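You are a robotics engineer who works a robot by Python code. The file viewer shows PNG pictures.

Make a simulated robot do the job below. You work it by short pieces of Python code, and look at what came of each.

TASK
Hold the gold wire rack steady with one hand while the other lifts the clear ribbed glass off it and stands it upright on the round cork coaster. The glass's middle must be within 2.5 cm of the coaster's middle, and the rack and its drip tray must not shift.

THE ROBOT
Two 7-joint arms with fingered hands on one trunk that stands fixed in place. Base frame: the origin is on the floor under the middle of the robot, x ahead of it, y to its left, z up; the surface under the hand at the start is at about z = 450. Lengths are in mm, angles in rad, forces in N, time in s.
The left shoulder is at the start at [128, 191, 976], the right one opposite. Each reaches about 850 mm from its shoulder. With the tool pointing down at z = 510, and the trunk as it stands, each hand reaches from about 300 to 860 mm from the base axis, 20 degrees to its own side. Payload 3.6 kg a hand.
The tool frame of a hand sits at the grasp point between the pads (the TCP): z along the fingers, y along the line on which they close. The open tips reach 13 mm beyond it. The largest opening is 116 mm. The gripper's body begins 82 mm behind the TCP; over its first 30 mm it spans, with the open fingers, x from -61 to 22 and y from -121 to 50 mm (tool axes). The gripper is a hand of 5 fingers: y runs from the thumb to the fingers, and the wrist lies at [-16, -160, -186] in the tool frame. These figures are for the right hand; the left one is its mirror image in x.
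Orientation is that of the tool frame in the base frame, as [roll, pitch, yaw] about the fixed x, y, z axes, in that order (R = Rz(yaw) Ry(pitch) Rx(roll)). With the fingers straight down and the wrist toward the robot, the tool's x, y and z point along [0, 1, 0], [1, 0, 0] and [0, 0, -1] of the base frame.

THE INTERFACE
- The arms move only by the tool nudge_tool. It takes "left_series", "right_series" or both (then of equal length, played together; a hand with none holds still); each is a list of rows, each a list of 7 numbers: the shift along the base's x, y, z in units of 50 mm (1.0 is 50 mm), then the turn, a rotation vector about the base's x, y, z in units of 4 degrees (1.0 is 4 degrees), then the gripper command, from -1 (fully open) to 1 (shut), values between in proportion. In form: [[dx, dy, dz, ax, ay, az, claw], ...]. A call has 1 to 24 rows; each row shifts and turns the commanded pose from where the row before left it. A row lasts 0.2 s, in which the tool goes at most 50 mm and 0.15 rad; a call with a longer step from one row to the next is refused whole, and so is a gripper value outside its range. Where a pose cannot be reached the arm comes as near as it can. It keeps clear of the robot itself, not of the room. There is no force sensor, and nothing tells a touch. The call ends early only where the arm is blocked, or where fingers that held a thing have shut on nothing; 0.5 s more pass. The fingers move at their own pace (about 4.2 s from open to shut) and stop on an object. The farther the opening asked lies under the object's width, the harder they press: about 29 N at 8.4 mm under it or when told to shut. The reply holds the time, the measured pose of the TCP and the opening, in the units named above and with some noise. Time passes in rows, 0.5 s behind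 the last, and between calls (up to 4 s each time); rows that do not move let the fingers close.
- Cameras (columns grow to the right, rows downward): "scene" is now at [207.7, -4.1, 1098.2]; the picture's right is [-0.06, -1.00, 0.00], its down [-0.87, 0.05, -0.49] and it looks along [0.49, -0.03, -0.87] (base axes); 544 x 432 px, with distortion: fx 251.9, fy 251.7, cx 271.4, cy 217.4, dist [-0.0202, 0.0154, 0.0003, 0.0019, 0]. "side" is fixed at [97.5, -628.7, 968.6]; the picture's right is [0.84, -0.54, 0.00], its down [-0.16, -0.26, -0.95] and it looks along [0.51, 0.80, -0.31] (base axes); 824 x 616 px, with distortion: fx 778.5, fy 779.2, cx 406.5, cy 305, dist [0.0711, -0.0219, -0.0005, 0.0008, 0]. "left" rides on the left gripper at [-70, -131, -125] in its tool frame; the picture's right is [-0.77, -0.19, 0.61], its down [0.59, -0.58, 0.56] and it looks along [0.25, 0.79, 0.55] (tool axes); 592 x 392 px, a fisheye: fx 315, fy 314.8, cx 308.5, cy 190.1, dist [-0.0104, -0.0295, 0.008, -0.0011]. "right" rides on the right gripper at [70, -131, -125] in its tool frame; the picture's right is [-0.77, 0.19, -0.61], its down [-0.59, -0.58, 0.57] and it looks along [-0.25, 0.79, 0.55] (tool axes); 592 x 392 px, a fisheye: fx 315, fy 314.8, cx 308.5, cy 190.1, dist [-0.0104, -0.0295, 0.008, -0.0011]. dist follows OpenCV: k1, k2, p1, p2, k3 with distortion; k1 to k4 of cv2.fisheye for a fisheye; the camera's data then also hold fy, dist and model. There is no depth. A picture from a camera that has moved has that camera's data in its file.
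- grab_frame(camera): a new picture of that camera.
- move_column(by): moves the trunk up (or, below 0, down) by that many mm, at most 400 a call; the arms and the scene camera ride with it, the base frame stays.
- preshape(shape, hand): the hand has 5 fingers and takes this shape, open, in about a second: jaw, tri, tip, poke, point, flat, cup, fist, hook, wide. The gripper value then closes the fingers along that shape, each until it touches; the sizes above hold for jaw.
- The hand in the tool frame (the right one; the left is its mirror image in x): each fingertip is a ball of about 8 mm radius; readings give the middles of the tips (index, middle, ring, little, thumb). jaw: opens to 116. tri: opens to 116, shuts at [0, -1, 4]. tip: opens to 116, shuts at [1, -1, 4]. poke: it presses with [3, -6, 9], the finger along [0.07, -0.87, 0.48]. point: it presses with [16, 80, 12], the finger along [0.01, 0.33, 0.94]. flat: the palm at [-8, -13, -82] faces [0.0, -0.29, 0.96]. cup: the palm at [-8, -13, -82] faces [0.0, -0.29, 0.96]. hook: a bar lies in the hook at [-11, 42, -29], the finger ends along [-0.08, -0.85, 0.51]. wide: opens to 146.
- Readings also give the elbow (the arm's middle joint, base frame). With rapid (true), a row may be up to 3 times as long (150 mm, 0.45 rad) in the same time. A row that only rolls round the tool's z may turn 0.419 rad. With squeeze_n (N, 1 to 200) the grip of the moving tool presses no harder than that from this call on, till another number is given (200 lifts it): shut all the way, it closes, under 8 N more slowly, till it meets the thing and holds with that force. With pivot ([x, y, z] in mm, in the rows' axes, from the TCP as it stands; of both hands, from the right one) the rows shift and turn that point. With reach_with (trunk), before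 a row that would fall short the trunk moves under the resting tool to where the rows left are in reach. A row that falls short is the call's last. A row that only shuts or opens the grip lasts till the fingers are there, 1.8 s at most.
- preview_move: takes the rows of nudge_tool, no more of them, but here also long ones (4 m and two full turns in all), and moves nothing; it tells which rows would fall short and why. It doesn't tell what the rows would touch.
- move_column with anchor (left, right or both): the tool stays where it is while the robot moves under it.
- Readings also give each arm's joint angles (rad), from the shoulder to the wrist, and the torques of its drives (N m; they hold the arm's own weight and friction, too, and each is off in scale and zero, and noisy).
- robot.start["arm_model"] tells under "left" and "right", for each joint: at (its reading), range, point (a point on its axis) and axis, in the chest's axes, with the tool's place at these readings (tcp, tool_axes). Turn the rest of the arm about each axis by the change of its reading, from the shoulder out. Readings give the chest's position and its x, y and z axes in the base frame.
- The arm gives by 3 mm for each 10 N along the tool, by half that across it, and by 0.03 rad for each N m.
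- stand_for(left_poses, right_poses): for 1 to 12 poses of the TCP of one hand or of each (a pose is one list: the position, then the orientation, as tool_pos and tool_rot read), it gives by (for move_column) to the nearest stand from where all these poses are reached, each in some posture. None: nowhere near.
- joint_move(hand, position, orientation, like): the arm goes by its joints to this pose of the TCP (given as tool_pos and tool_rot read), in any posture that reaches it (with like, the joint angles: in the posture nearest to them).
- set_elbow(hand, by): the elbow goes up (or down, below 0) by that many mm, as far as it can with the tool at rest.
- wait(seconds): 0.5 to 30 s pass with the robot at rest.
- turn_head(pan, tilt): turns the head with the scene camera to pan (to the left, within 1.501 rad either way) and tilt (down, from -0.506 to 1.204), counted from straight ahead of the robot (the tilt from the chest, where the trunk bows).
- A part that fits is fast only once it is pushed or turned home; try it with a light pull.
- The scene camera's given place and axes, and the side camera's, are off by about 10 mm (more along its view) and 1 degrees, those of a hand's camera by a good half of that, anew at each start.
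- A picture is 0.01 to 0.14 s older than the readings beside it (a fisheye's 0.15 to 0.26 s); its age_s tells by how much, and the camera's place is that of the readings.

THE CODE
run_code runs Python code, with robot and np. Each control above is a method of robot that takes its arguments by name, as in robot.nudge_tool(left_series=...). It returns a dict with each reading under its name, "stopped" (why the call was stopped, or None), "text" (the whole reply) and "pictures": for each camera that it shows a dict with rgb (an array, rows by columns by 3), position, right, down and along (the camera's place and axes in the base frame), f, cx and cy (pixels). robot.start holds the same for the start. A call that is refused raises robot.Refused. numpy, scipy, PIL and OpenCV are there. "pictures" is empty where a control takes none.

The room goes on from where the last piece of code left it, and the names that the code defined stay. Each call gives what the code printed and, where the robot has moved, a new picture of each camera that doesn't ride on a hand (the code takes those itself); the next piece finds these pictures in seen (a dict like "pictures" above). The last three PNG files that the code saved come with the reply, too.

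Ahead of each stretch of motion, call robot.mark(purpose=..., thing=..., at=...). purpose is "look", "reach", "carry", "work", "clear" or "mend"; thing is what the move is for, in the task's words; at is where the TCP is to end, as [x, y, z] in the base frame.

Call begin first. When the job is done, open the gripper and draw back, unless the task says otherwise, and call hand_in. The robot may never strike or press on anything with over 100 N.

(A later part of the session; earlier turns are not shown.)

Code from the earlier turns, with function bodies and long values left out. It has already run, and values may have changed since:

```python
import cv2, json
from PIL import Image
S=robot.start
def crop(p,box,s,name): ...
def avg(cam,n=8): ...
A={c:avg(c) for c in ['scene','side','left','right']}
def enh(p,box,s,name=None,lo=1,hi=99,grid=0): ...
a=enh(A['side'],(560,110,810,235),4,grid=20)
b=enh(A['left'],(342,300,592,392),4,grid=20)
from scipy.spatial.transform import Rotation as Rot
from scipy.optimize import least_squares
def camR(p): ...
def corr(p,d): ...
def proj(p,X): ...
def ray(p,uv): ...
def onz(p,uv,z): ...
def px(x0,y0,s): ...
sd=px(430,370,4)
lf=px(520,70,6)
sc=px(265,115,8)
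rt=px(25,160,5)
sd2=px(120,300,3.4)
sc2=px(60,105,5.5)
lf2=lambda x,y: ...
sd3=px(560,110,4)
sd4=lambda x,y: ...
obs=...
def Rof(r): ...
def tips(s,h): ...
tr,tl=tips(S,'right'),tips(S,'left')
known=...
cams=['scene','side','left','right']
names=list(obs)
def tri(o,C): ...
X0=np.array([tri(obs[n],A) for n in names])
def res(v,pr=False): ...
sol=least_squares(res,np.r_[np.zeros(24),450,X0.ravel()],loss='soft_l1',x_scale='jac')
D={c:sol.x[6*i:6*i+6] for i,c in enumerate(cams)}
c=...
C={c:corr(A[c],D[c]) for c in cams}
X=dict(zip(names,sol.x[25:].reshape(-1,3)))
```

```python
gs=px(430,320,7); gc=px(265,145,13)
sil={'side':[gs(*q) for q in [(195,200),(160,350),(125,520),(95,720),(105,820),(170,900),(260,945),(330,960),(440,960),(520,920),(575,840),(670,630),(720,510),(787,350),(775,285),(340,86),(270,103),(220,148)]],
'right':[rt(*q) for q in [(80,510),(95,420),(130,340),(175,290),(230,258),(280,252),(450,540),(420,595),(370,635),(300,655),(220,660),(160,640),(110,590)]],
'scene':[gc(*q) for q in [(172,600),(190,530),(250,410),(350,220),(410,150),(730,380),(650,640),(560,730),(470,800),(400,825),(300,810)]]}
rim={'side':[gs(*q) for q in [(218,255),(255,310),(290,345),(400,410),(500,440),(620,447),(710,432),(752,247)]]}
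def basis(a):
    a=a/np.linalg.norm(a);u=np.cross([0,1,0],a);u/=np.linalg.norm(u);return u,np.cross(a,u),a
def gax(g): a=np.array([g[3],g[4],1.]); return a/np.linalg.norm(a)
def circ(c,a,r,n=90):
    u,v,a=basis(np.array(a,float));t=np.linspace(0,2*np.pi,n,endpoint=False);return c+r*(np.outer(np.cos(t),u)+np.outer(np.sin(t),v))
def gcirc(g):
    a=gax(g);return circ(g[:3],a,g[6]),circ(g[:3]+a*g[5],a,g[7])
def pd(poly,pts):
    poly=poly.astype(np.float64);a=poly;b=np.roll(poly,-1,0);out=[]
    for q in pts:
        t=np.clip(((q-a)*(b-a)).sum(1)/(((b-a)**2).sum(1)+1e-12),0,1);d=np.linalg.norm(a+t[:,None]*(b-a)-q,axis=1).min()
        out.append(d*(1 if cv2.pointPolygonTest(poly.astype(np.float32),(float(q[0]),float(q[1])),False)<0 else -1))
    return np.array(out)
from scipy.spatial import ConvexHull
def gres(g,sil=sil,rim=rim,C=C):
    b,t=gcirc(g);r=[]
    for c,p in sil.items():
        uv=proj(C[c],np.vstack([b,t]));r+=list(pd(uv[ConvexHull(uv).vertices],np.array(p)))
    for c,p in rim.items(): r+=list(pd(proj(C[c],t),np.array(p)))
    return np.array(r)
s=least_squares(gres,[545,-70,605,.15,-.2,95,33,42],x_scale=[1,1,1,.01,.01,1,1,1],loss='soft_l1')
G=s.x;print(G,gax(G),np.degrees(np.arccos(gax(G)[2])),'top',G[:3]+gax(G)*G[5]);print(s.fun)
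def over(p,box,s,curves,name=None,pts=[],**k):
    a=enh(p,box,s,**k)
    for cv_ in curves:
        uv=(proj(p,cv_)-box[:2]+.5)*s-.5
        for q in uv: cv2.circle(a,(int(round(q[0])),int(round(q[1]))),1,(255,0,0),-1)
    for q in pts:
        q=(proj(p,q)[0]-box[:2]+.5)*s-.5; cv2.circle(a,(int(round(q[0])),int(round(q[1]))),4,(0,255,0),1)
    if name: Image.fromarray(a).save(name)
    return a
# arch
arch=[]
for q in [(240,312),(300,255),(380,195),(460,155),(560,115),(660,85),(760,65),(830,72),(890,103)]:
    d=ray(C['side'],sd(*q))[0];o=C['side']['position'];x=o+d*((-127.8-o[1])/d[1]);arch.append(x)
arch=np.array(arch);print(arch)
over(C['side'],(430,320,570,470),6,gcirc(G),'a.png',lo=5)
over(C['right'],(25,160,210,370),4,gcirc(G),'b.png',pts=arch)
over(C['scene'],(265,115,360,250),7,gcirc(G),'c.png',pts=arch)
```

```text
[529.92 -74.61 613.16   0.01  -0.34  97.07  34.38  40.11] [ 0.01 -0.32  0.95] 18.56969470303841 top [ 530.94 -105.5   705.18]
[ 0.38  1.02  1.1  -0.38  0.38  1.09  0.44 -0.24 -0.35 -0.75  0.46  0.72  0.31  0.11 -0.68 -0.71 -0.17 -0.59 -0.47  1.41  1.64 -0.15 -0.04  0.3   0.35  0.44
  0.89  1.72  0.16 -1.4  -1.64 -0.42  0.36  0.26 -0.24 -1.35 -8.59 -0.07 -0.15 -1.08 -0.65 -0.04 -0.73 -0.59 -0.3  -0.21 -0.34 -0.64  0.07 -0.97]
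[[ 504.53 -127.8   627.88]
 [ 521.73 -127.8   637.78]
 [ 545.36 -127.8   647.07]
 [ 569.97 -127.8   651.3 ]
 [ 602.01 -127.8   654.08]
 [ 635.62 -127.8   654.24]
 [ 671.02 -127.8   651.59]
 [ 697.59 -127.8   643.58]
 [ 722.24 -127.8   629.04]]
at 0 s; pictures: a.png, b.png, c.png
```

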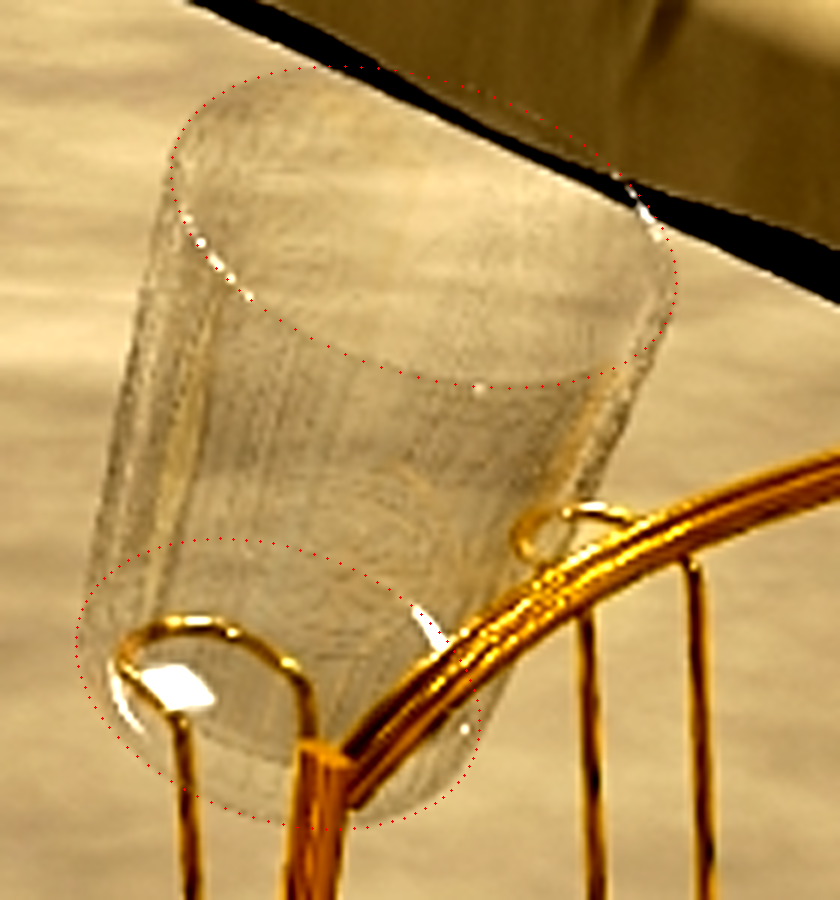

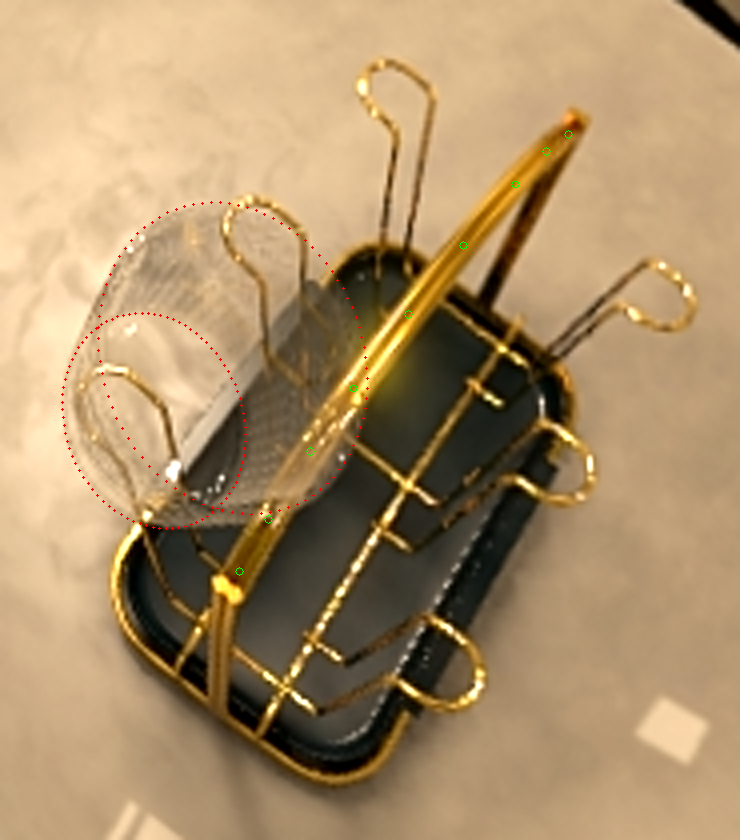

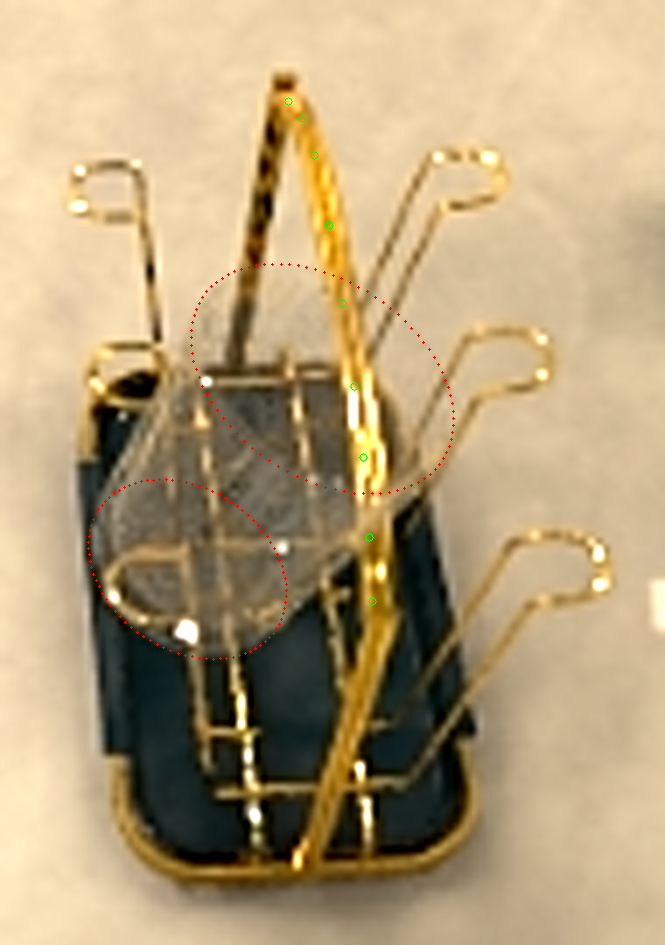

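```python
def unit(v): v=np.array(v,float); return v/np.linalg.norm(v)
def rv(ax,deg): return Rot.from_rotvec(unit(ax)*np.radians(deg)).as_matrix()
def align(a,b):
    a=unit(a);b=unit(b);c=np.cross(a,b);n=np.linalg.norm(c)
    return np.eye(3) if n<1e-9 else Rot.from_rotvec(c/n*np.arctan2(n,a@b)).as_matrix()
R0=np.array([[0,1,0],[1,0,0],[0,0,-1.]]).T
def Lup(psi,th): return rv([0,0,1],psi)@rv([1,0,0],-(90-th))@R0
cmd={h:(np.array(S[h+'_tool_pos'],float),Rof(S[h+'_tool_rot'])) for h in ['left','right']}
claw={'left':-1.,'right':-1.}
def cl(w): return float(np.clip(1-2*w/116,-1,1))
def rows_from(h,poses,claws,start=None):
    p,R=start or cmd[h];out=[]
    for (q,Q),c in zip(poses,claws):
        out.append([float(v) for v in list((q-p)/50)+list(np.degrees(Rot.from_matrix(Q@R.T).as_rotvec())/4)+[c]]);p,R=q,Q
    return out
def ease(n): t=np.arange(1,n+1)/n; return t*t*(3-2*t)
def slerp(R,Q,s): return Rot.from_rotvec(Rot.from_matrix(Q@R.T).as_rotvec()*s).as_matrix()@R
def bez(pts,s):
    pts=[np.array(p,float) for p in pts]
    while len(pts)>1: pts=[a+(b-a)*s for a,b in zip(pts,pts[1:])]
    return pts[0]
def path(a,b,n,via=[]): return [(bez([a[0]]+list(via)+[b[0]],s),slerp(a[1],b[1],s)) for s in ease(n)]
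AM=S['arm_model']
def fk(h,q,st=S):
    m=AM[h];R=np.eye(3);t=np.zeros(3);pts=[]
    for i in range(7):
        p=np.array(m['point'][i]);pts.append(R@p+t);Q=Rot.from_rotvec(unit(m['axis'][i])*(q[i]-m['at'][i])).as_matrix()
        t=t+R@(p-Q@p);R=R@Q
    Cx=np.array(st['chest axes']).T;c=np.array(st['chest position'])
    return c+Cx@(R@np.array(m['tcp'])+t),Cx@R@np.array(m['tool_axes']).T,c+np.array(pts)@Cx.T
def ik(h,pose,q0):
    rg=np.array(AM[h]['range'])
    def f(q):
        p,R,_=fk(h,q);return np.r_[p-pose[0],300*Rot.from_matrix(R@pose[1].T).as_rotvec(),3*(q-q0)]
    s=least_squares(f,np.clip(q0,rg[:,0]+1e-3,rg[:,1]-1e-3),bounds=(rg[:,0],rg[:,1]));return s.x,np.linalg.norm(s.fun[:6])
def sim(h,poses,q):
    q=np.array(q,float)
    for i,p in enumerate(poses):
        q,e=ik(h,p,q)
        if i%4==3 or i==len(poses)-1: print(i,p[0],q,round(e,1),'elb',fk(h,q)[2][3].round(),'wr',fk(h,q)[2][5].round())
    return q
ga=gax(G);T=align([0,0,1],ga)
RL=T@Lup(15,30);pL=G[:3]+ga*60
RR=rv([0,1,0],5)@rv([0,0,1],90)@R0;pR=np.array([662,-127.5,656.])
print(RL.T,pL,'\n',RR.T)
preL=(pL-RL[:,2]*110,RL);preR=(pR-RR[:,2]*50,RR)
pl=path(cmd['left'],preL,20);pr=path(cmd['right'],preR,20,via=[preR[0]+[0,-20,90]])
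q=sim('left',pl,S['left_joint angles']);q=sim('left',path(preL,(pL,RL),4),q)
place=(np.array([475,191,514.]),Lup(15,30))
q=sim('left',path((pL,RL),place,16,via=[pL+[0,30,100],place[0]+[0,0,220]]),q)
q=sim('right',pr,S['right_joint angles']);q=sim('right',path(preR,(pR,RR),4),q)
r=robot.preview_move(left_series=rows_from('left',[preL,(pL,RL),(pL+[0,20,50],RL),(place[0]+[0,0,120],place[1]),place],[-1]*5),right_series=rows_from('right',[preR]+[(pR,RR)]*4,[0]*5));print(r['text'])
```

```text
[[-0.14  0.73 -0.67]
 [ 0.97  0.25  0.07]
 [ 0.22 -0.63 -0.74]] [530.55 -93.7  670.04] 
 [[-1.    0.    0.09]
 [ 0.    1.   -0.  ]
 [-0.09  0.   -1.  ]]
3 [540.74 239.69 892.11] [ 0.84  0.99  0.23  2.38  0.94 -1.9   0.78] 0.0 elb [290. 426. 849.] wr [ 377.  266. 1074.]
7 [531.3  166.7  853.25] [ 0.79  0.89  0.03  2.51  0.76 -1.82  1.07] 2.9 elb [290. 405. 816.] wr [ 362.  216. 1023.]
11 [520.03  79.58 806.87] [ 0.67  0.08 -0.01  2.51  0.08 -1.87  0.64] 22.8 elb [256. 190. 690.] wr [362. 148. 956.]
15 [510.59   6.59 768.01] [ 0.26 -0.4  -0.23  2.51 -0.23 -1.42  0.44] 3.5 elb [116.  60. 690.] wr [320.  90. 893.]
19 [506.63 -24.02 751.72] [ 0.12 -0.4  -0.37  2.46 -0.27 -1.24  0.55] 0.0 elb [ 79.  59. 692.] wr [309.  66. 868.]
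3 [530.55 -93.7  670.04] [ 0.07 -0.4  -0.44  2.1  -0.4  -0.87  0.72] 0.0 elb [ 65.  58. 695.] wr [333.  -3. 786.]
3 [526.91 -65.01 706.77] [ 0.09 -0.37 -0.4   2.25 -0.29 -1.01  0.68] 0.0 elb [ 72.  67. 690.] wr [329.  31. 818.]
7 [502.78  59.9  712.02] [ 0.03 -0.1  -0.05  2.47  0.27 -1.08  0.65] 0.0 elb [ 53. 161. 668.] wr [305. 168. 811.]
11 [478.64 174.17 603.83] [-0.17  0.24  0.15  2.1   1.05 -0.61  0.3 ] 0.0 elb [ -8. 271. 696.] wr [280. 292. 689.]
15 [475. 191. 514.] [-0.12  0.2   0.16  1.73  1.57 -0.55 -0.29] 0.0 elb [  8. 261. 687.] wr [277. 313. 593.]
3 [ 570.46 -233.35  860.82] [ 0.83  1.58 -0.23  2.26 -1.98  1.15 -2.28] 0.0 elb [ 226. -488.  993.] wr [ 417. -276. 1048.]
7 [ 616.2  -190.04  819.17] [ 0.94  1.34 -0.38  1.97 -1.8   1.02 -2.88] 0.0 elb [ 274. -465.  936.] wr [ 494. -291. 1008.]
11 [ 651.56 -152.38  768.2 ] [ 2.14  1.35 -2.15  1.91 -1.58  0.14 -3.  ] 76.0 elb [ 334. -406. 1095.] wr [ 521. -247.  942.]
15 [ 665.07 -132.6   724.45] [ 2.05  0.87 -2.49  1.03 -2.73 -1.05 -1.86] 0.0 elb [ 421. -300. 1058.] wr [ 670. -294.  910.]
19 [ 666.36 -127.5   705.81] [ 1.92  0.75 -2.46  0.74 -2.76 -1.28 -1.9 ] 0.0 elb [ 436. -275. 1011.] wr [ 699. -288.  890.]
3 [ 662.  -127.5  656. ] [ 1.81  0.69 -2.43  0.66 -2.74 -1.27 -1.95] 0.0 elb [ 438. -270.  973.] wr [ 694. -288.  840.]
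left hand would fall short: row 1, 2, 3, 4, 5 (row 1: joint 1, 2, 4 at its end (1 is at the shoulder); short by 81.0 mm and 0.175 rad; another posture of the arm reaches the last pose; with reach_with the robot looks for a place from which the rows are in reach)
right hand would fall short: row 1, 2, 3, 4, 5 (row 1: joint 7 at its end (1 is at the shoulder); short by 148.0 mm and 0.942 rad; another posture of the arm reaches the last pose; with reach_with the robot looks for a place from which the rows are in reach)
left fingertips at the last pose, as now bent (base frame): [[540.0, 199.0, 520.0], [538.0, 208.0, 503.0], [534.0, 221.0, 490.0], [528.0, 245.0, 486.0], [410.0, 169.0, 512.0]]
right fingertips at the last pose, as now bent (base frame): [[652.0, -61.0, 653.0], [671.0, -61.0, 651.0], [689.0, -61.0, 654.0], [707.0, -61.0, 673.0], [661.0, -194.0, 653.0]]
at 0 s; pictures: scene, side
```

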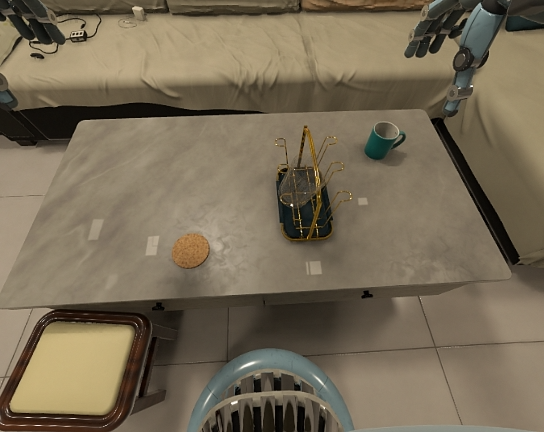

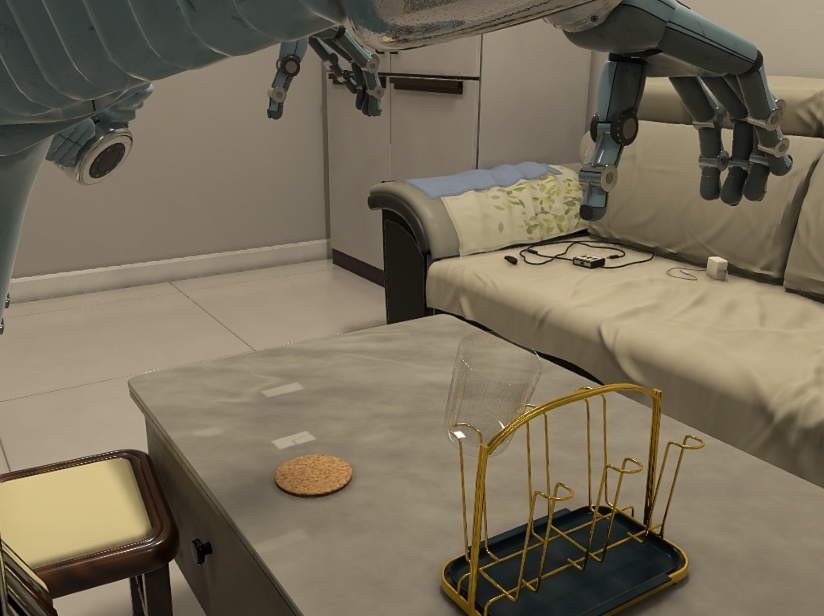

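```python
def family(h,pose,seed,zs):
    rg=np.array(AM[h]['range']);out=[]
    for z in zs:
        def f(q):
            p,R,pt=fk(h,q);return np.r_[p-pose[0],300*Rot.from_matrix(R@pose[1].T).as_rotvec(),.05*(pt[3][2]-z)]
        s=least_squares(f,seed);q=s.x
        print('  ',q,'err',round(np.linalg.norm(s.fun[:6]),1),'margin',round(np.minimum(q-rg[:,0],rg[:,1]-q).min(),2),'elb',fk(h,q)[2][3].round(),'wr',fk(h,q)[2][5].round());out.append(q)
    return out
for psi in [0,-15]:
    print('L',psi);family('left',(pL,T@Lup(psi,30)),[.6,.3,-.5,2.1,.3,-1,1],[720,780,840])
for tilt in [0,20,35]:
    print('R',tilt);family('right',(pR,rv([1,0,0],tilt)@rv([0,0,1],90)@R0),[1,.6,-.5,1,-1.5,1,-3.6],[800,850,900,950])
```

```text
L 0
   [ 0.71  0.52 -0.84  2.15 -0.01 -1.13  1.63] err 0.0 margin 0.36 elb [270. 300. 720.] wr [372.  41. 801.]
   [ 0.96  0.69 -1.11  2.16 -0.03 -1.14  1.99] err 0.0 margin 0.35 elb [330. 327. 780.] wr [372.  41. 801.]
   [ 1.21  0.77 -1.38  2.17 -0.04 -1.15  2.29] err 0.0 margin 0.35 elb [375. 328. 840.] wr [372.  41. 801.]
L -15
   [ 0.69  0.51 -0.63  2.07  0.46 -1.02  1.18] err 0.0 margin 0.45 elb [268. 303. 720.] wr [421.  75. 811.]
   [ 0.9   0.73 -0.91  2.08  0.41 -0.88  1.54] err 0.0 margin 0.44 elb [317. 344. 780.] wr [421.  75. 811.]
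   [ 1.13  0.85 -1.19  2.08  0.31 -0.79  1.88] err 0.0 margin 0.43 elb [357. 356. 840.] wr [421.  75. 811.]
R 0
   [ 1.2   0.34  0.39  0.84 -2.29  1.83 -4.69] err 0.1 margin -1.68 elb [ 395. -236.  816.] wr [ 678. -288.  842.]
   [ 1.21  0.68 -0.44  0.84 -1.46  1.48 -4.58] err 0.0 margin -1.57 elb [ 390. -311.  850.] wr [ 678. -288.  842.]
   [ 1.37  0.85 -1.04  0.85 -0.92  1.25 -4.67] err 0.0 margin -1.67 elb [ 398. -335.  900.] wr [ 678. -288.  842.]
   [ 1.6   0.89 -1.65  0.85 -0.37  1.11 -4.87] err 0.0 margin -1.87 elb [ 413. -329.  950.] wr [ 678. -288.  842.]
R 20
   [ 1.29  0.46  0.46  0.35 -2.03  1.76 -4.97] err 0.9 margin -1.97 elb [ 408. -265.  853.] wr [ 677. -341.  777.]
   [ 1.31  0.46  0.48  0.31 -2.05  1.76 -5.  ] err 0.2 margin -1.99 elb [ 411. -266.  859.] wr [ 678. -342.  776.]
   [ 1.58  0.59 -2.72  0.31  1.05  1.6  -5.29] err 0.2 margin -2.29 elb [ 423. -270.  893.] wr [ 678. -342.  776.]
   [ 1.43  0.53  0.41  0.02 -2.03  1.68 -5.13] err 0.9 margin -2.13 elb [ 425. -270.  900.] wr [ 677. -341.  777.]
R 35
   [ 1.26  0.51  0.22  0.2  -1.56  1.76 -5.1 ] err 22.2 margin -2.09 elb [ 403. -278.  850.] wr [ 653. -360.  730.]
   [ 1.34  0.63 -1.46  0.19  0.08  1.66 -5.21] err 22.1 margin -2.21 elb [ 404. -277.  851.] wr [ 653. -360.  730.]
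   [ 1.28  0.58 -0.58  0.19 -0.77  1.69 -5.13] err 22.1 margin -2.13 elb [ 404. -277.  851.] wr [ 653. -360.  730.]
   [ 1.29  0.6  -0.76  0.19 -0.6   1.68 -5.14] err 22.1 margin -2.14 elb [ 404. -277.  851.] wr [ 654. -360.  730.]
at 0 s; pictures: none, as the robot has not moved
```

```python
def best(h,pose,q0,seeds,m0=.3):
    rg=np.array(AM[h]['range']);out=[]
    for sd_ in seeds:
        def f(q):
            p,R,pt=fk(h,q);m=np.minimum(q-rg[:,0],rg[:,1]-q)
            return np.r_[p-pose[0],300*Rot.from_matrix(R@pose[1].T).as_rotvec(),.3*(q-q0),10*np.maximum(0,m0-m)]
        s=least_squares(f,sd_);q=s.x
        print('  ',q,'err',round(np.linalg.norm(s.fun[:6]),1),'margin',round(np.minimum(q-rg[:,0],rg[:,1]-q).min(),2),'dq',round(np.abs(q-q0).max(),2),'elb',fk(h,q)[2][3].round(),'wr',fk(h,q)[2][5].round());out.append(q)
    return out
q0=np.array(S['right_joint angles'])
for phi in [-5,5,20]:
  for tilt in [-15,0,15]:
    print('phi',phi,'tilt',tilt);best('right',(np.array([655,-128,656.]),rv([1,0,0],tilt)@rv([0,1,0],-phi)@rv([0,0,1],90)@R0),q0,[[1.81,.69,-2.43,.66,-2.74,-1.27,-1.95],[1.37,.85,-1.04,.85,-.92,1.25,1.61]])
```

```text
phi -5 tilt -15
   [ 2.    0.66 -2.59  0.9  -2.85 -1.05 -1.83] err 0.1 margin -0.03 dq 2.47 elb [ 442. -245. 1029.] wr [ 687. -235.  875.]
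   [ 1.24  0.51 -0.19  0.89 -1.98  1.71  1.89] err 0.0 margin 0.3 dq 3.96 elb [ 402. -267.  841.] wr [ 687. -235.  875.]
phi -5 tilt 0
   [ 1.83  0.72 -2.44  0.74 -2.74 -1.23 -1.97] err 0.1 margin 0.12 dq 2.43 elb [ 437. -276.  984.] wr [ 687. -288.  840.]
   [ 1.23  0.57 -0.21  0.74 -1.68  1.64  1.72] err 0.0 margin 0.37 dq 3.79 elb [ 398. -285.  845.] wr [ 687. -288.  840.]
phi -5 tilt 15
   [ 1.57  0.63 -2.3   0.3  -2.6  -1.55 -2.  ] err 0.2 margin 0.26 dq 2.76 elb [ 425. -270.  900.] wr [ 687. -330.  793.]
   [ 1.33  0.53 -0.02  0.3  -1.66  1.71  1.39] err 0.2 margin 0.27 dq 3.46 elb [ 415. -268.  870.] wr [ 687. -330.  793.]
phi 5 tilt -15
   [ 2.1   0.74 -2.6   1.16 -2.81 -0.8  -2.03] err 0.1 margin -0.04 dq 2.48 elb [ 433. -261. 1062.] wr [ 655. -234.  878.]
   [ 1.11  0.47 -0.06  1.15 -2.1   1.71  1.85] err 0.0 margin 0.3 dq 3.92 elb [ 378. -272.  804.] wr [ 655. -234.  878.]
phi 5 tilt 0
   [ 1.92  0.84 -2.43  1.04 -2.71 -0.97 -2.19] err 0.1 margin 0.13 dq 2.31 elb [ 426. -302. 1020.] wr [ 655. -288.  843.]
   [ 1.1   0.71 -0.37  1.04 -1.5   1.43  1.74] err 0.0 margin 0.58 dq 3.81 elb [ 369. -330.  830.] wr [ 655. -288.  843.]
phi 5 tilt 15
   [ 1.72  0.85 -2.29  0.83 -2.59 -1.21 -2.29] err 0.0 margin 0.27 dq 2.42 elb [ 420. -317.  964.] wr [ 655. -331.  795.]
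   [ 1.09  0.7  -0.36  0.83 -1.22  1.44  1.5 ] err 0.0 margin 0.57 dq 3.57 elb [ 367. -328.  826.] wr [ 655. -331.  795.]
phi 20 tilt -15
   [ 2.15  0.87 -2.55  1.44 -2.71 -0.47 -2.4 ] err 0.1 margin 0.02 dq 2.43 elb [ 417. -293. 1083.] wr [ 606. -236.  872.]
   [ 0.95  0.35  0.12  1.43 -2.29  1.71  1.67] err 0.0 margin 0.3 dq 3.74 elb [ 342. -256.  757.] wr [ 606. -236.  872.]
phi 20 tilt 0
   [ 1.94  1.   -2.35  1.34 -2.63 -0.66 -2.56] err 0.0 margin 0.21 dq 2.23 elb [ 405. -340. 1038.] wr [ 606. -288.  837.]
   [ 0.95  0.83 -0.43  1.34 -1.46  1.15  1.67] err 0.0 margin 0.85 dq 3.74 elb [ 330. -371.  819.] wr [ 606. -288.  837.]
phi 20 tilt 15
   [ 1.71  1.03 -2.16  1.18 -2.57 -0.91 -2.64] err 0.0 margin 0.3 dq 2.11 elb [ 395. -362.  984.] wr [ 607. -329.  789.]
   [ 0.97  0.91 -0.62  1.18 -0.92  1.03  1.33] err 0.0 margin 0.98 dq 3.4 elb [ 326. -387.  834.] wr [ 606. -329.  789.]
at 0 s; pictures: none, as the robot has not moved
```

```python
RL=T@Lup(0,30);pL=G[:3]+ga*60
RR=rv([0,1,0],4)@rv([1,0,0],25)@rv([0,0,1],-90)@R0;bar=np.array([668,-127.6,651.5]);pR=bar-RR[:,2]*3.5
preR=(pR-RR[:,2]*45,RR)
back=unit(-RL[:,2]+np.array([0,.35,-.1]));print(back)
preL=(pL+back*100,RL)
pl=path(cmd['left'],preL,20,via=[[560,130,760]]);pr=path(cmd['right'],preR,20,via=[preR[0]-RR[:,2]*90])
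q=sim('left',pl,S['left_joint angles']);q=sim('left',path(preL,(pL,RL),4),q)
place=(np.array([475,191,514.]),Lup(0,30))
q=sim('left',path((pL,RL),place,16,via=[pL+[0,30,100],place[0]+[0,0,220]]),q)
q=sim('right',pr,S['right_joint angles']);q=sim('right',path(preR,(pR,RR),4),q)
r=robot.preview_move(left_series=rows_from('left',pl+[(pL,RL),(pL+[0,20,40],RL),(place[0]+[0,0,150],place[1]),place],[-1]*24),right_series=rows_from('right',pr+[(pR,RR)]*4,[0]*24));print(r['text'])
```

```text
[0.01 0.84 0.54]
3 [547.4  241.13 878.75] [ 0.8   0.98  0.22  2.35  0.93 -1.86  0.73] 0.0 elb [285. 425. 841.] wr [ 388.  271. 1064.]
7 [550.   171.62 817.86] [ 0.7   0.79  0.07  2.41  0.74 -1.73  0.86] 0.0 elb [271. 390. 782.] wr [391. 234. 995.]
11 [545.97  88.78 763.3 ] [ 0.58  0.58 -0.11  2.41  0.51 -1.54  0.96] 0.0 elb [241. 340. 725.] wr [387. 187. 923.]
15 [536.64  19.48 732.75] [ 0.49  0.41 -0.26  2.37  0.35 -1.36  1.02] 0.0 elb [209. 295. 692.] wr [378. 145. 873.]
19 [531.11  -9.55 724.06] [ 0.45  0.34 -0.32  2.35  0.28 -1.28  1.05] 0.0 elb [195. 275. 681.] wr [372. 126. 855.]
3 [530.55 -93.7  670.04] [ 0.44  0.16 -0.53  2.14  0.   -1.13  1.09] 0.0 elb [182. 215. 668.] wr [372.  41. 801.]
3 [526.91 -65.01 706.77] [ 0.44  0.22 -0.44  2.26  0.12 -1.2   1.08] 0.0 elb [185. 235. 670.] wr [368.  77. 830.]
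7 [502.78  59.9  712.02] [ 0.18  0.52 -0.12  2.38  0.61 -0.96  0.98] 0.0 elb [112. 341. 698.] wr [343. 214. 818.]
11 [478.64 174.17 603.83] [-0.09  0.68 -0.02  1.97  1.54 -0.49  0.11] 0.1 elb [ 38. 389. 742.] wr [319. 339. 692.]
15 [475. 191. 514.] [-0.01  0.45  0.07  1.58  1.85 -0.69 -0.45] 0.0 elb [ 48. 329. 700.] wr [315. 360. 593.]
3 [ 572.44 -240.77  857.15] [ 1.03  1.45 -0.38  2.29 -2.14  1.52 -1.95] 0.0 elb [ 268. -472.  973.] wr [ 419. -237. 1050.]
7 [ 621.52 -210.21  809.16] [ 1.26  1.08 -0.64  2.03 -2.35  1.86 -1.66] 0.0 elb [ 356. -402.  925.] wr [ 498. -167. 1017.]
11 [ 658.28 -178.66  755.1 ] [ 1.39  0.79 -0.76  1.6  -2.41  2.01 -1.34] 0.0 elb [ 406. -322.  904.] wr [ 587. -108.  980.]
15 [ 670.78 -156.34  712.49] [ 1.48  0.63 -0.84  1.21 -2.32  2.01 -1.07] 0.0 elb [ 428. -266.  907.] wr [650. -85. 947.]
19 [ 671.07 -148.1   695.35] [ 1.5   0.55 -0.83  1.05 -2.3   2.01 -0.98] 0.0 elb [ 433. -243.  904.] wr [671. -82. 932.]
3 [ 668.22 -129.08  654.66] [ 1.46  0.49 -0.86  0.99 -2.33  1.94 -0.96] 0.0 elb [ 430. -227.  886.] wr [669. -63. 892.]
every row is in reach
left fingertips at the last pose, as now bent (base frame): [[540.0, 181.0, 520.0], [540.0, 191.0, 503.0], [540.0, 204.0, 490.0], [540.0, 230.0, 487.0], [407.0, 187.0, 513.0]]
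right fingertips at the last pose, as now bent (base frame): [[674.0, -187.0, 622.0], [655.0, -187.0, 624.0], [638.0, -189.0, 629.0], [623.0, -197.0, 648.0], [669.0, -66.0, 680.0]]
at 0 s; pictures: scene, side
```

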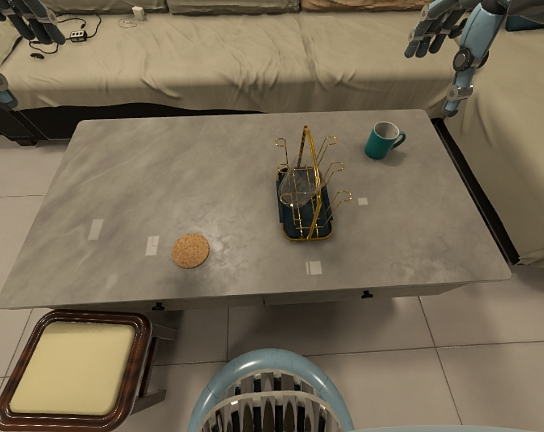

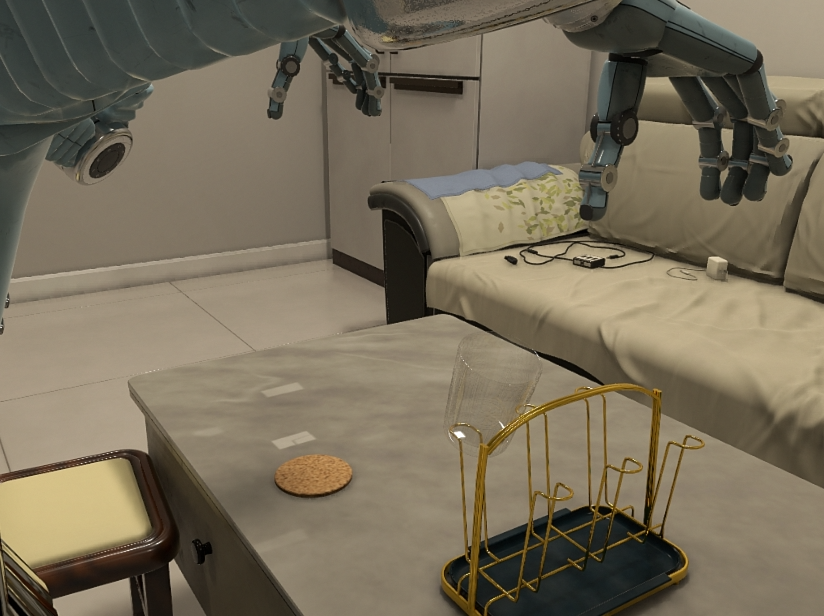

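```python
RR=rv([0,1,0],4)@rv([1,0,0],30)@rv([0,0,1],-90)@R0;pR=bar-RR[:,2]*3.5
preR=(pR-RR[:,2]*35,RR)
pr=path(cmd['right'],preR,20,via=[preR[0]-RR[:,2]*90])
def go(left=None,right=None,cL=None,cR=None,**kw):
    global last
    a={}
    for h,ps,c in [('left',left,cL),('right',right,cR)]:
        if ps is None: continue
        c=[claw[h]]*len(ps) if c is None else ([c]*len(ps) if np.isscalar(c) else list(c))
        a[h+'_series']=rows_from(h,ps,c)
    last=robot.nudge_tool(**a,**kw)
    for h,ps in [('left',left),('right',right)]:
        if ps is not None: cmd[h]=ps[-1];claw[h]=a[h+'_series'][-1][6]
    print(last['text']);print('stopped',last['stopped'])
    for h in cmd: print(h,'err',np.array(last[h+'_tool_pos'])-cmd[h][0],np.degrees(Rot.from_matrix(Rof(last[h+'_tool_rot'])@cmd[h][1].T).as_rotvec()))
    return last
cr=np.linspace(-1,cl(36),17)[1:].tolist()+[cl(36)]*4
r=robot.preview_move(left_series=rows_from('left',pl,[-1]*20),right_series=rows_from('right',pr,cr));print(r['text'])
if r['text'].startswith('every row'):
    robot.mark(purpose='reach',thing='gold wire rack',at=pR.tolist())
    go(pl,pr,-1,cr);S1=last
    B={c:avg(c,6) for c in cams};CB={c:corr(B[c],D[c]) for c in cams}
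    pts=list(arch)+[X[n] for n in names]
    over(CB['right'],(0,0,592,392),2,gcirc(G),'a.png',pts=pts,grid=20)
    over(CB['left'],(0,0,592,392),2,gcirc(G),'b.png',pts=pts,grid=20)
    over(CB['scene'],(220,80,380,250),6,gcirc(G),'c.png',pts=pts+list(tips(last,'right'))+list(tips(last,'left')),grid=20)
```

```text
every row is in reach
left fingertips at the last pose, as now bent (base frame): [[596.0, -20.0, 726.0], [596.0, -6.0, 714.0], [596.0, 11.0, 705.0], [596.0, 36.0, 710.0], [463.0, -13.0, 722.0]]
right fingertips at the last pose, as now bent (base frame): [[676.0, -201.0, 647.0], [657.0, -201.0, 649.0], [639.0, -204.0, 654.0], [625.0, -214.0, 673.0], [672.0, -86.0, 715.0]]
time_s: 4.3
left_tool_pos: [529.3, -10.9, 724.4]
left_tool_rot: [-3.12, 0.718, 1.586]
left_grip_width: 115.9
left_shape: jaw
left_fingertips: [[-9.6, 66.1, 5.3], [9.7, 65.9, 5.6], [27.7, 65.9, -0.2], [43.9, 65.7, -19.2], [0.0, -67.5, 3.7]]
left_joint angles: [0.513, 0.496, -0.415, 2.358, 0.283, -1.248, 1.229]
left_joint torques: [10.88, 1.6, 2.79, 7.35, -0.82, 1.52, -0.15]
left_elbow: [218.4, 315.0, 701.2]
right_tool_pos: [671.9, -147.1, 684.8]
right_tool_rot: [-2.615, 0.066, 0.002]
right_grip_width: 36.7
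right_shape: jaw
right_fingertips: [[8.0, 26.1, 4.8], [-9.4, 25.0, 4.4], [-27.3, 26.4, -1.4], [-44.7, 30.0, -15.9], [0.0, -26.1, 4.2]]
right_joint angles: [1.569, 0.675, -1.077, 1.091, -1.981, 1.826, -0.892]
right_joint torques: [19.63, 4.92, 7.36, 1.56, -0.48, 0.47, 0.05]
right_elbow: [431.2, -268.7, 932.1]
left joints allow a turn about the tool's z of: [5.934, -0.698]
right joints allow a turn about the tool's z of: [0.175, -1.92]
trunk travel left (down, up): [-173.0, 589.0]
chest position: [92.2, -0.3, 980.6]
chest axes: [[0.9513, 0.0, -0.3082], [0.0, 1.0, 0.0], [0.3082, 0.0, 0.9513]]
head pan, tilt: [-0.056, 1.059]
stopped None
left err [-1.81 -1.35  0.34] [ 0.29  0.33 -0.05]
right err [ 1.57 -0.25  0.04] [ 0.17 -0.22  0.1 ]
at 4 s; pictures: scene, side, a.png, b.png, c.png
```

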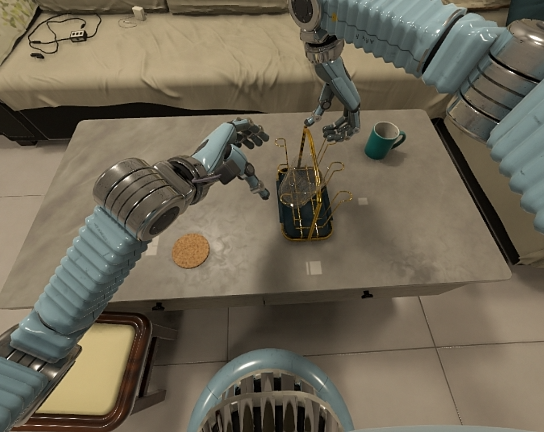

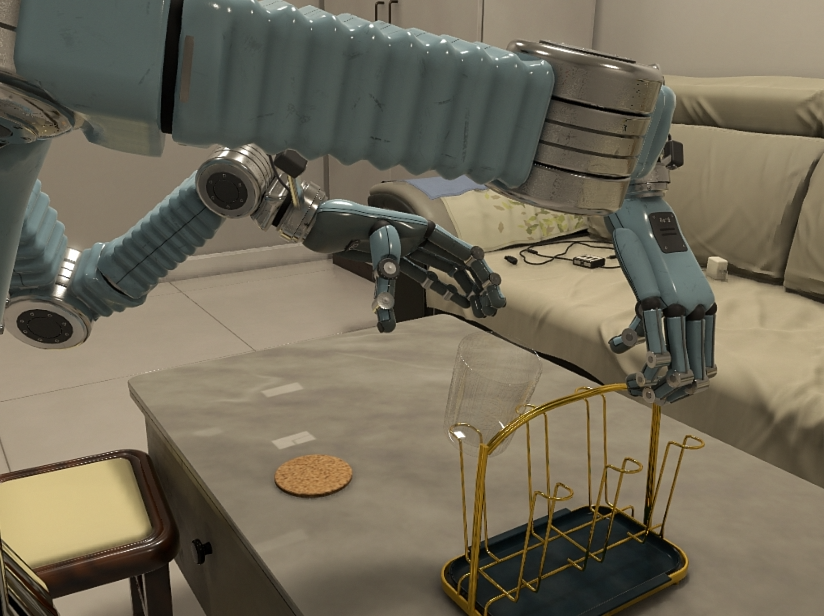

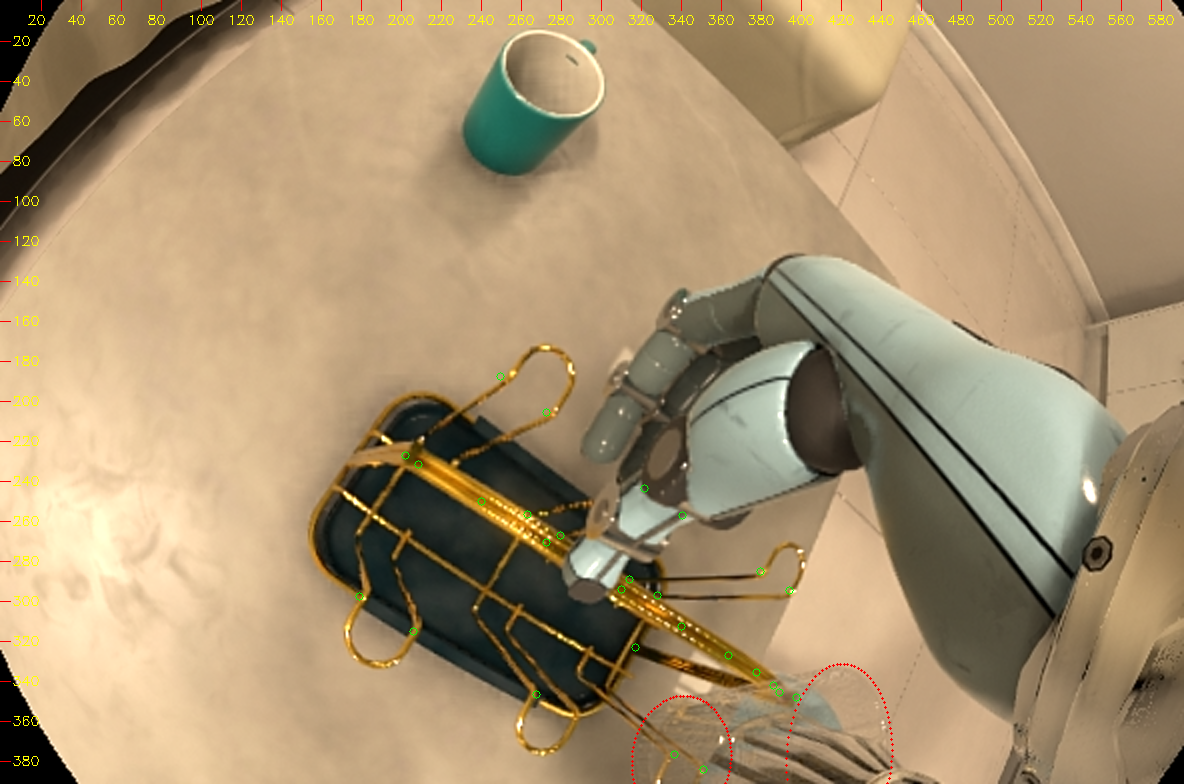

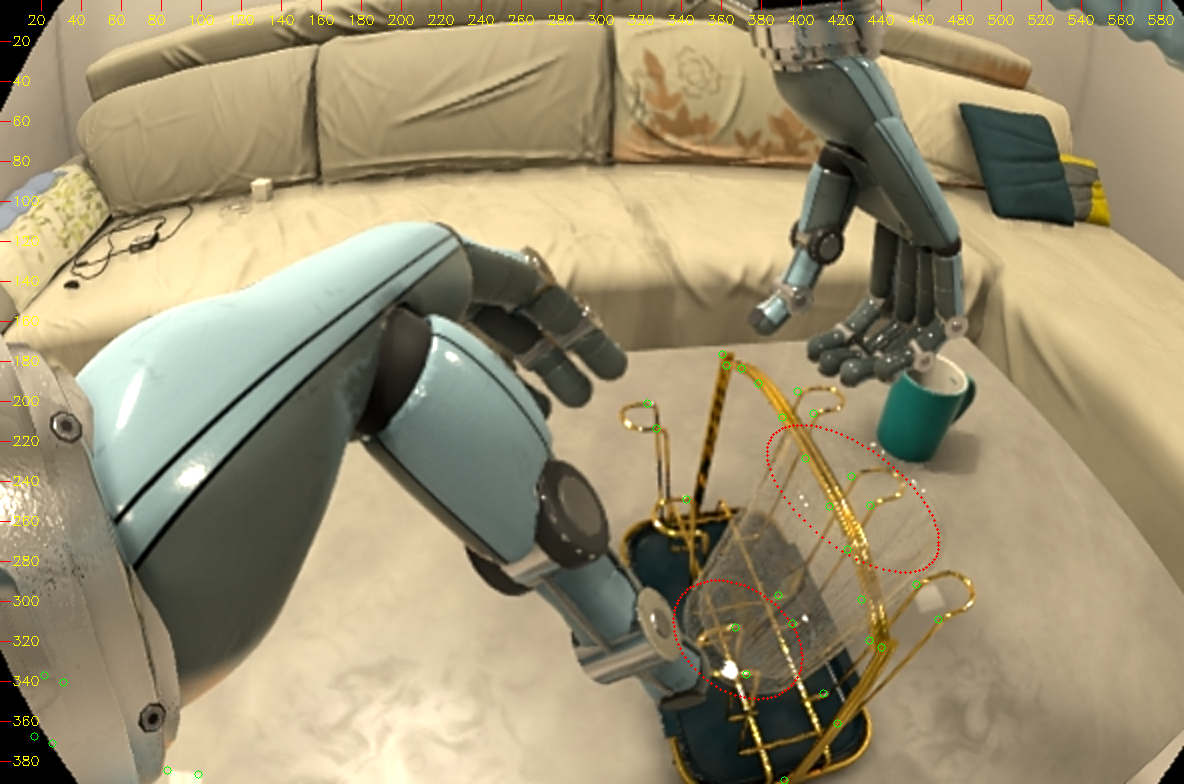

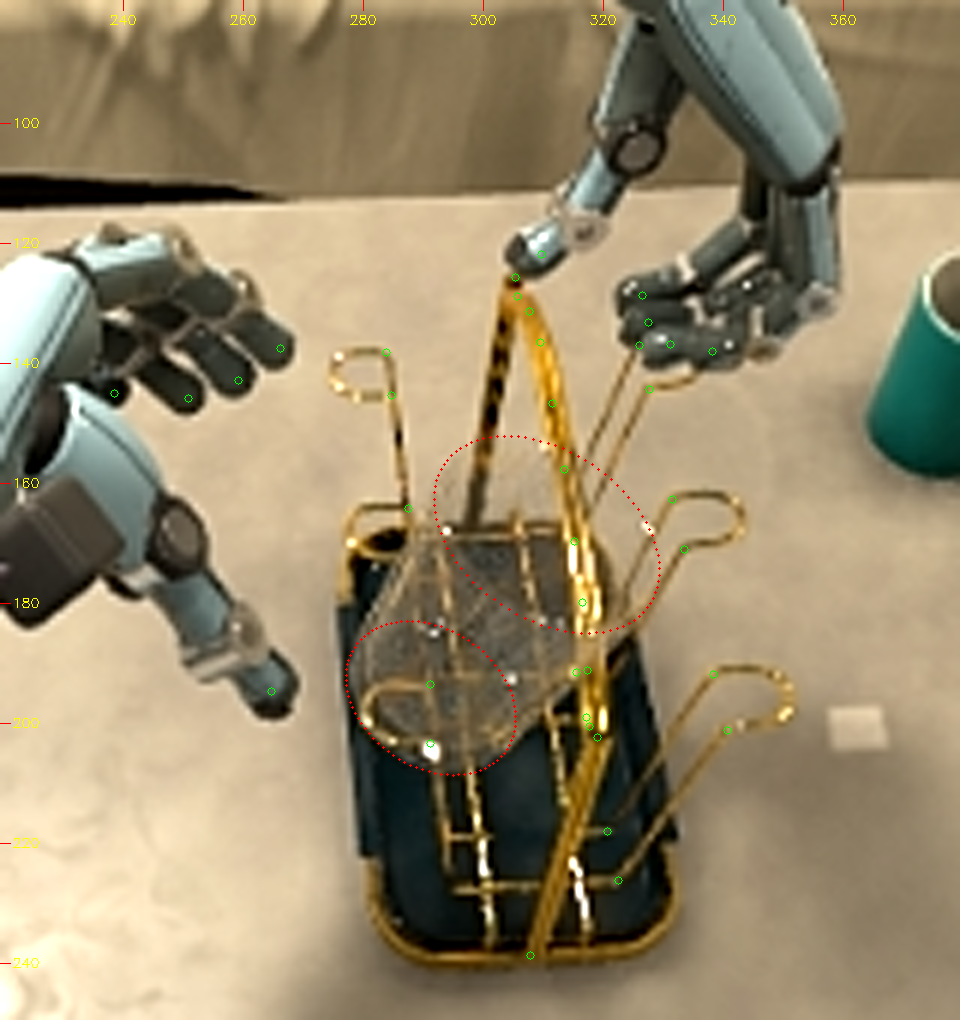

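```python
tp=list(tips(S1,'right'))+list(tips(S1,'left'))
over(CB['right'],(150,160,450,392),4,[],'a.png',pts=tp,grid=20)
over(CB['left'],(270,140,500,392),4.5,[],'b.png',pts=tp,grid=20)
over(CB['side'],(360,270,730,470),3.5,[],'c.png',pts=tp,grid=20)
```

```text
at 4 s; pictures: a.png, b.png, c.png
```

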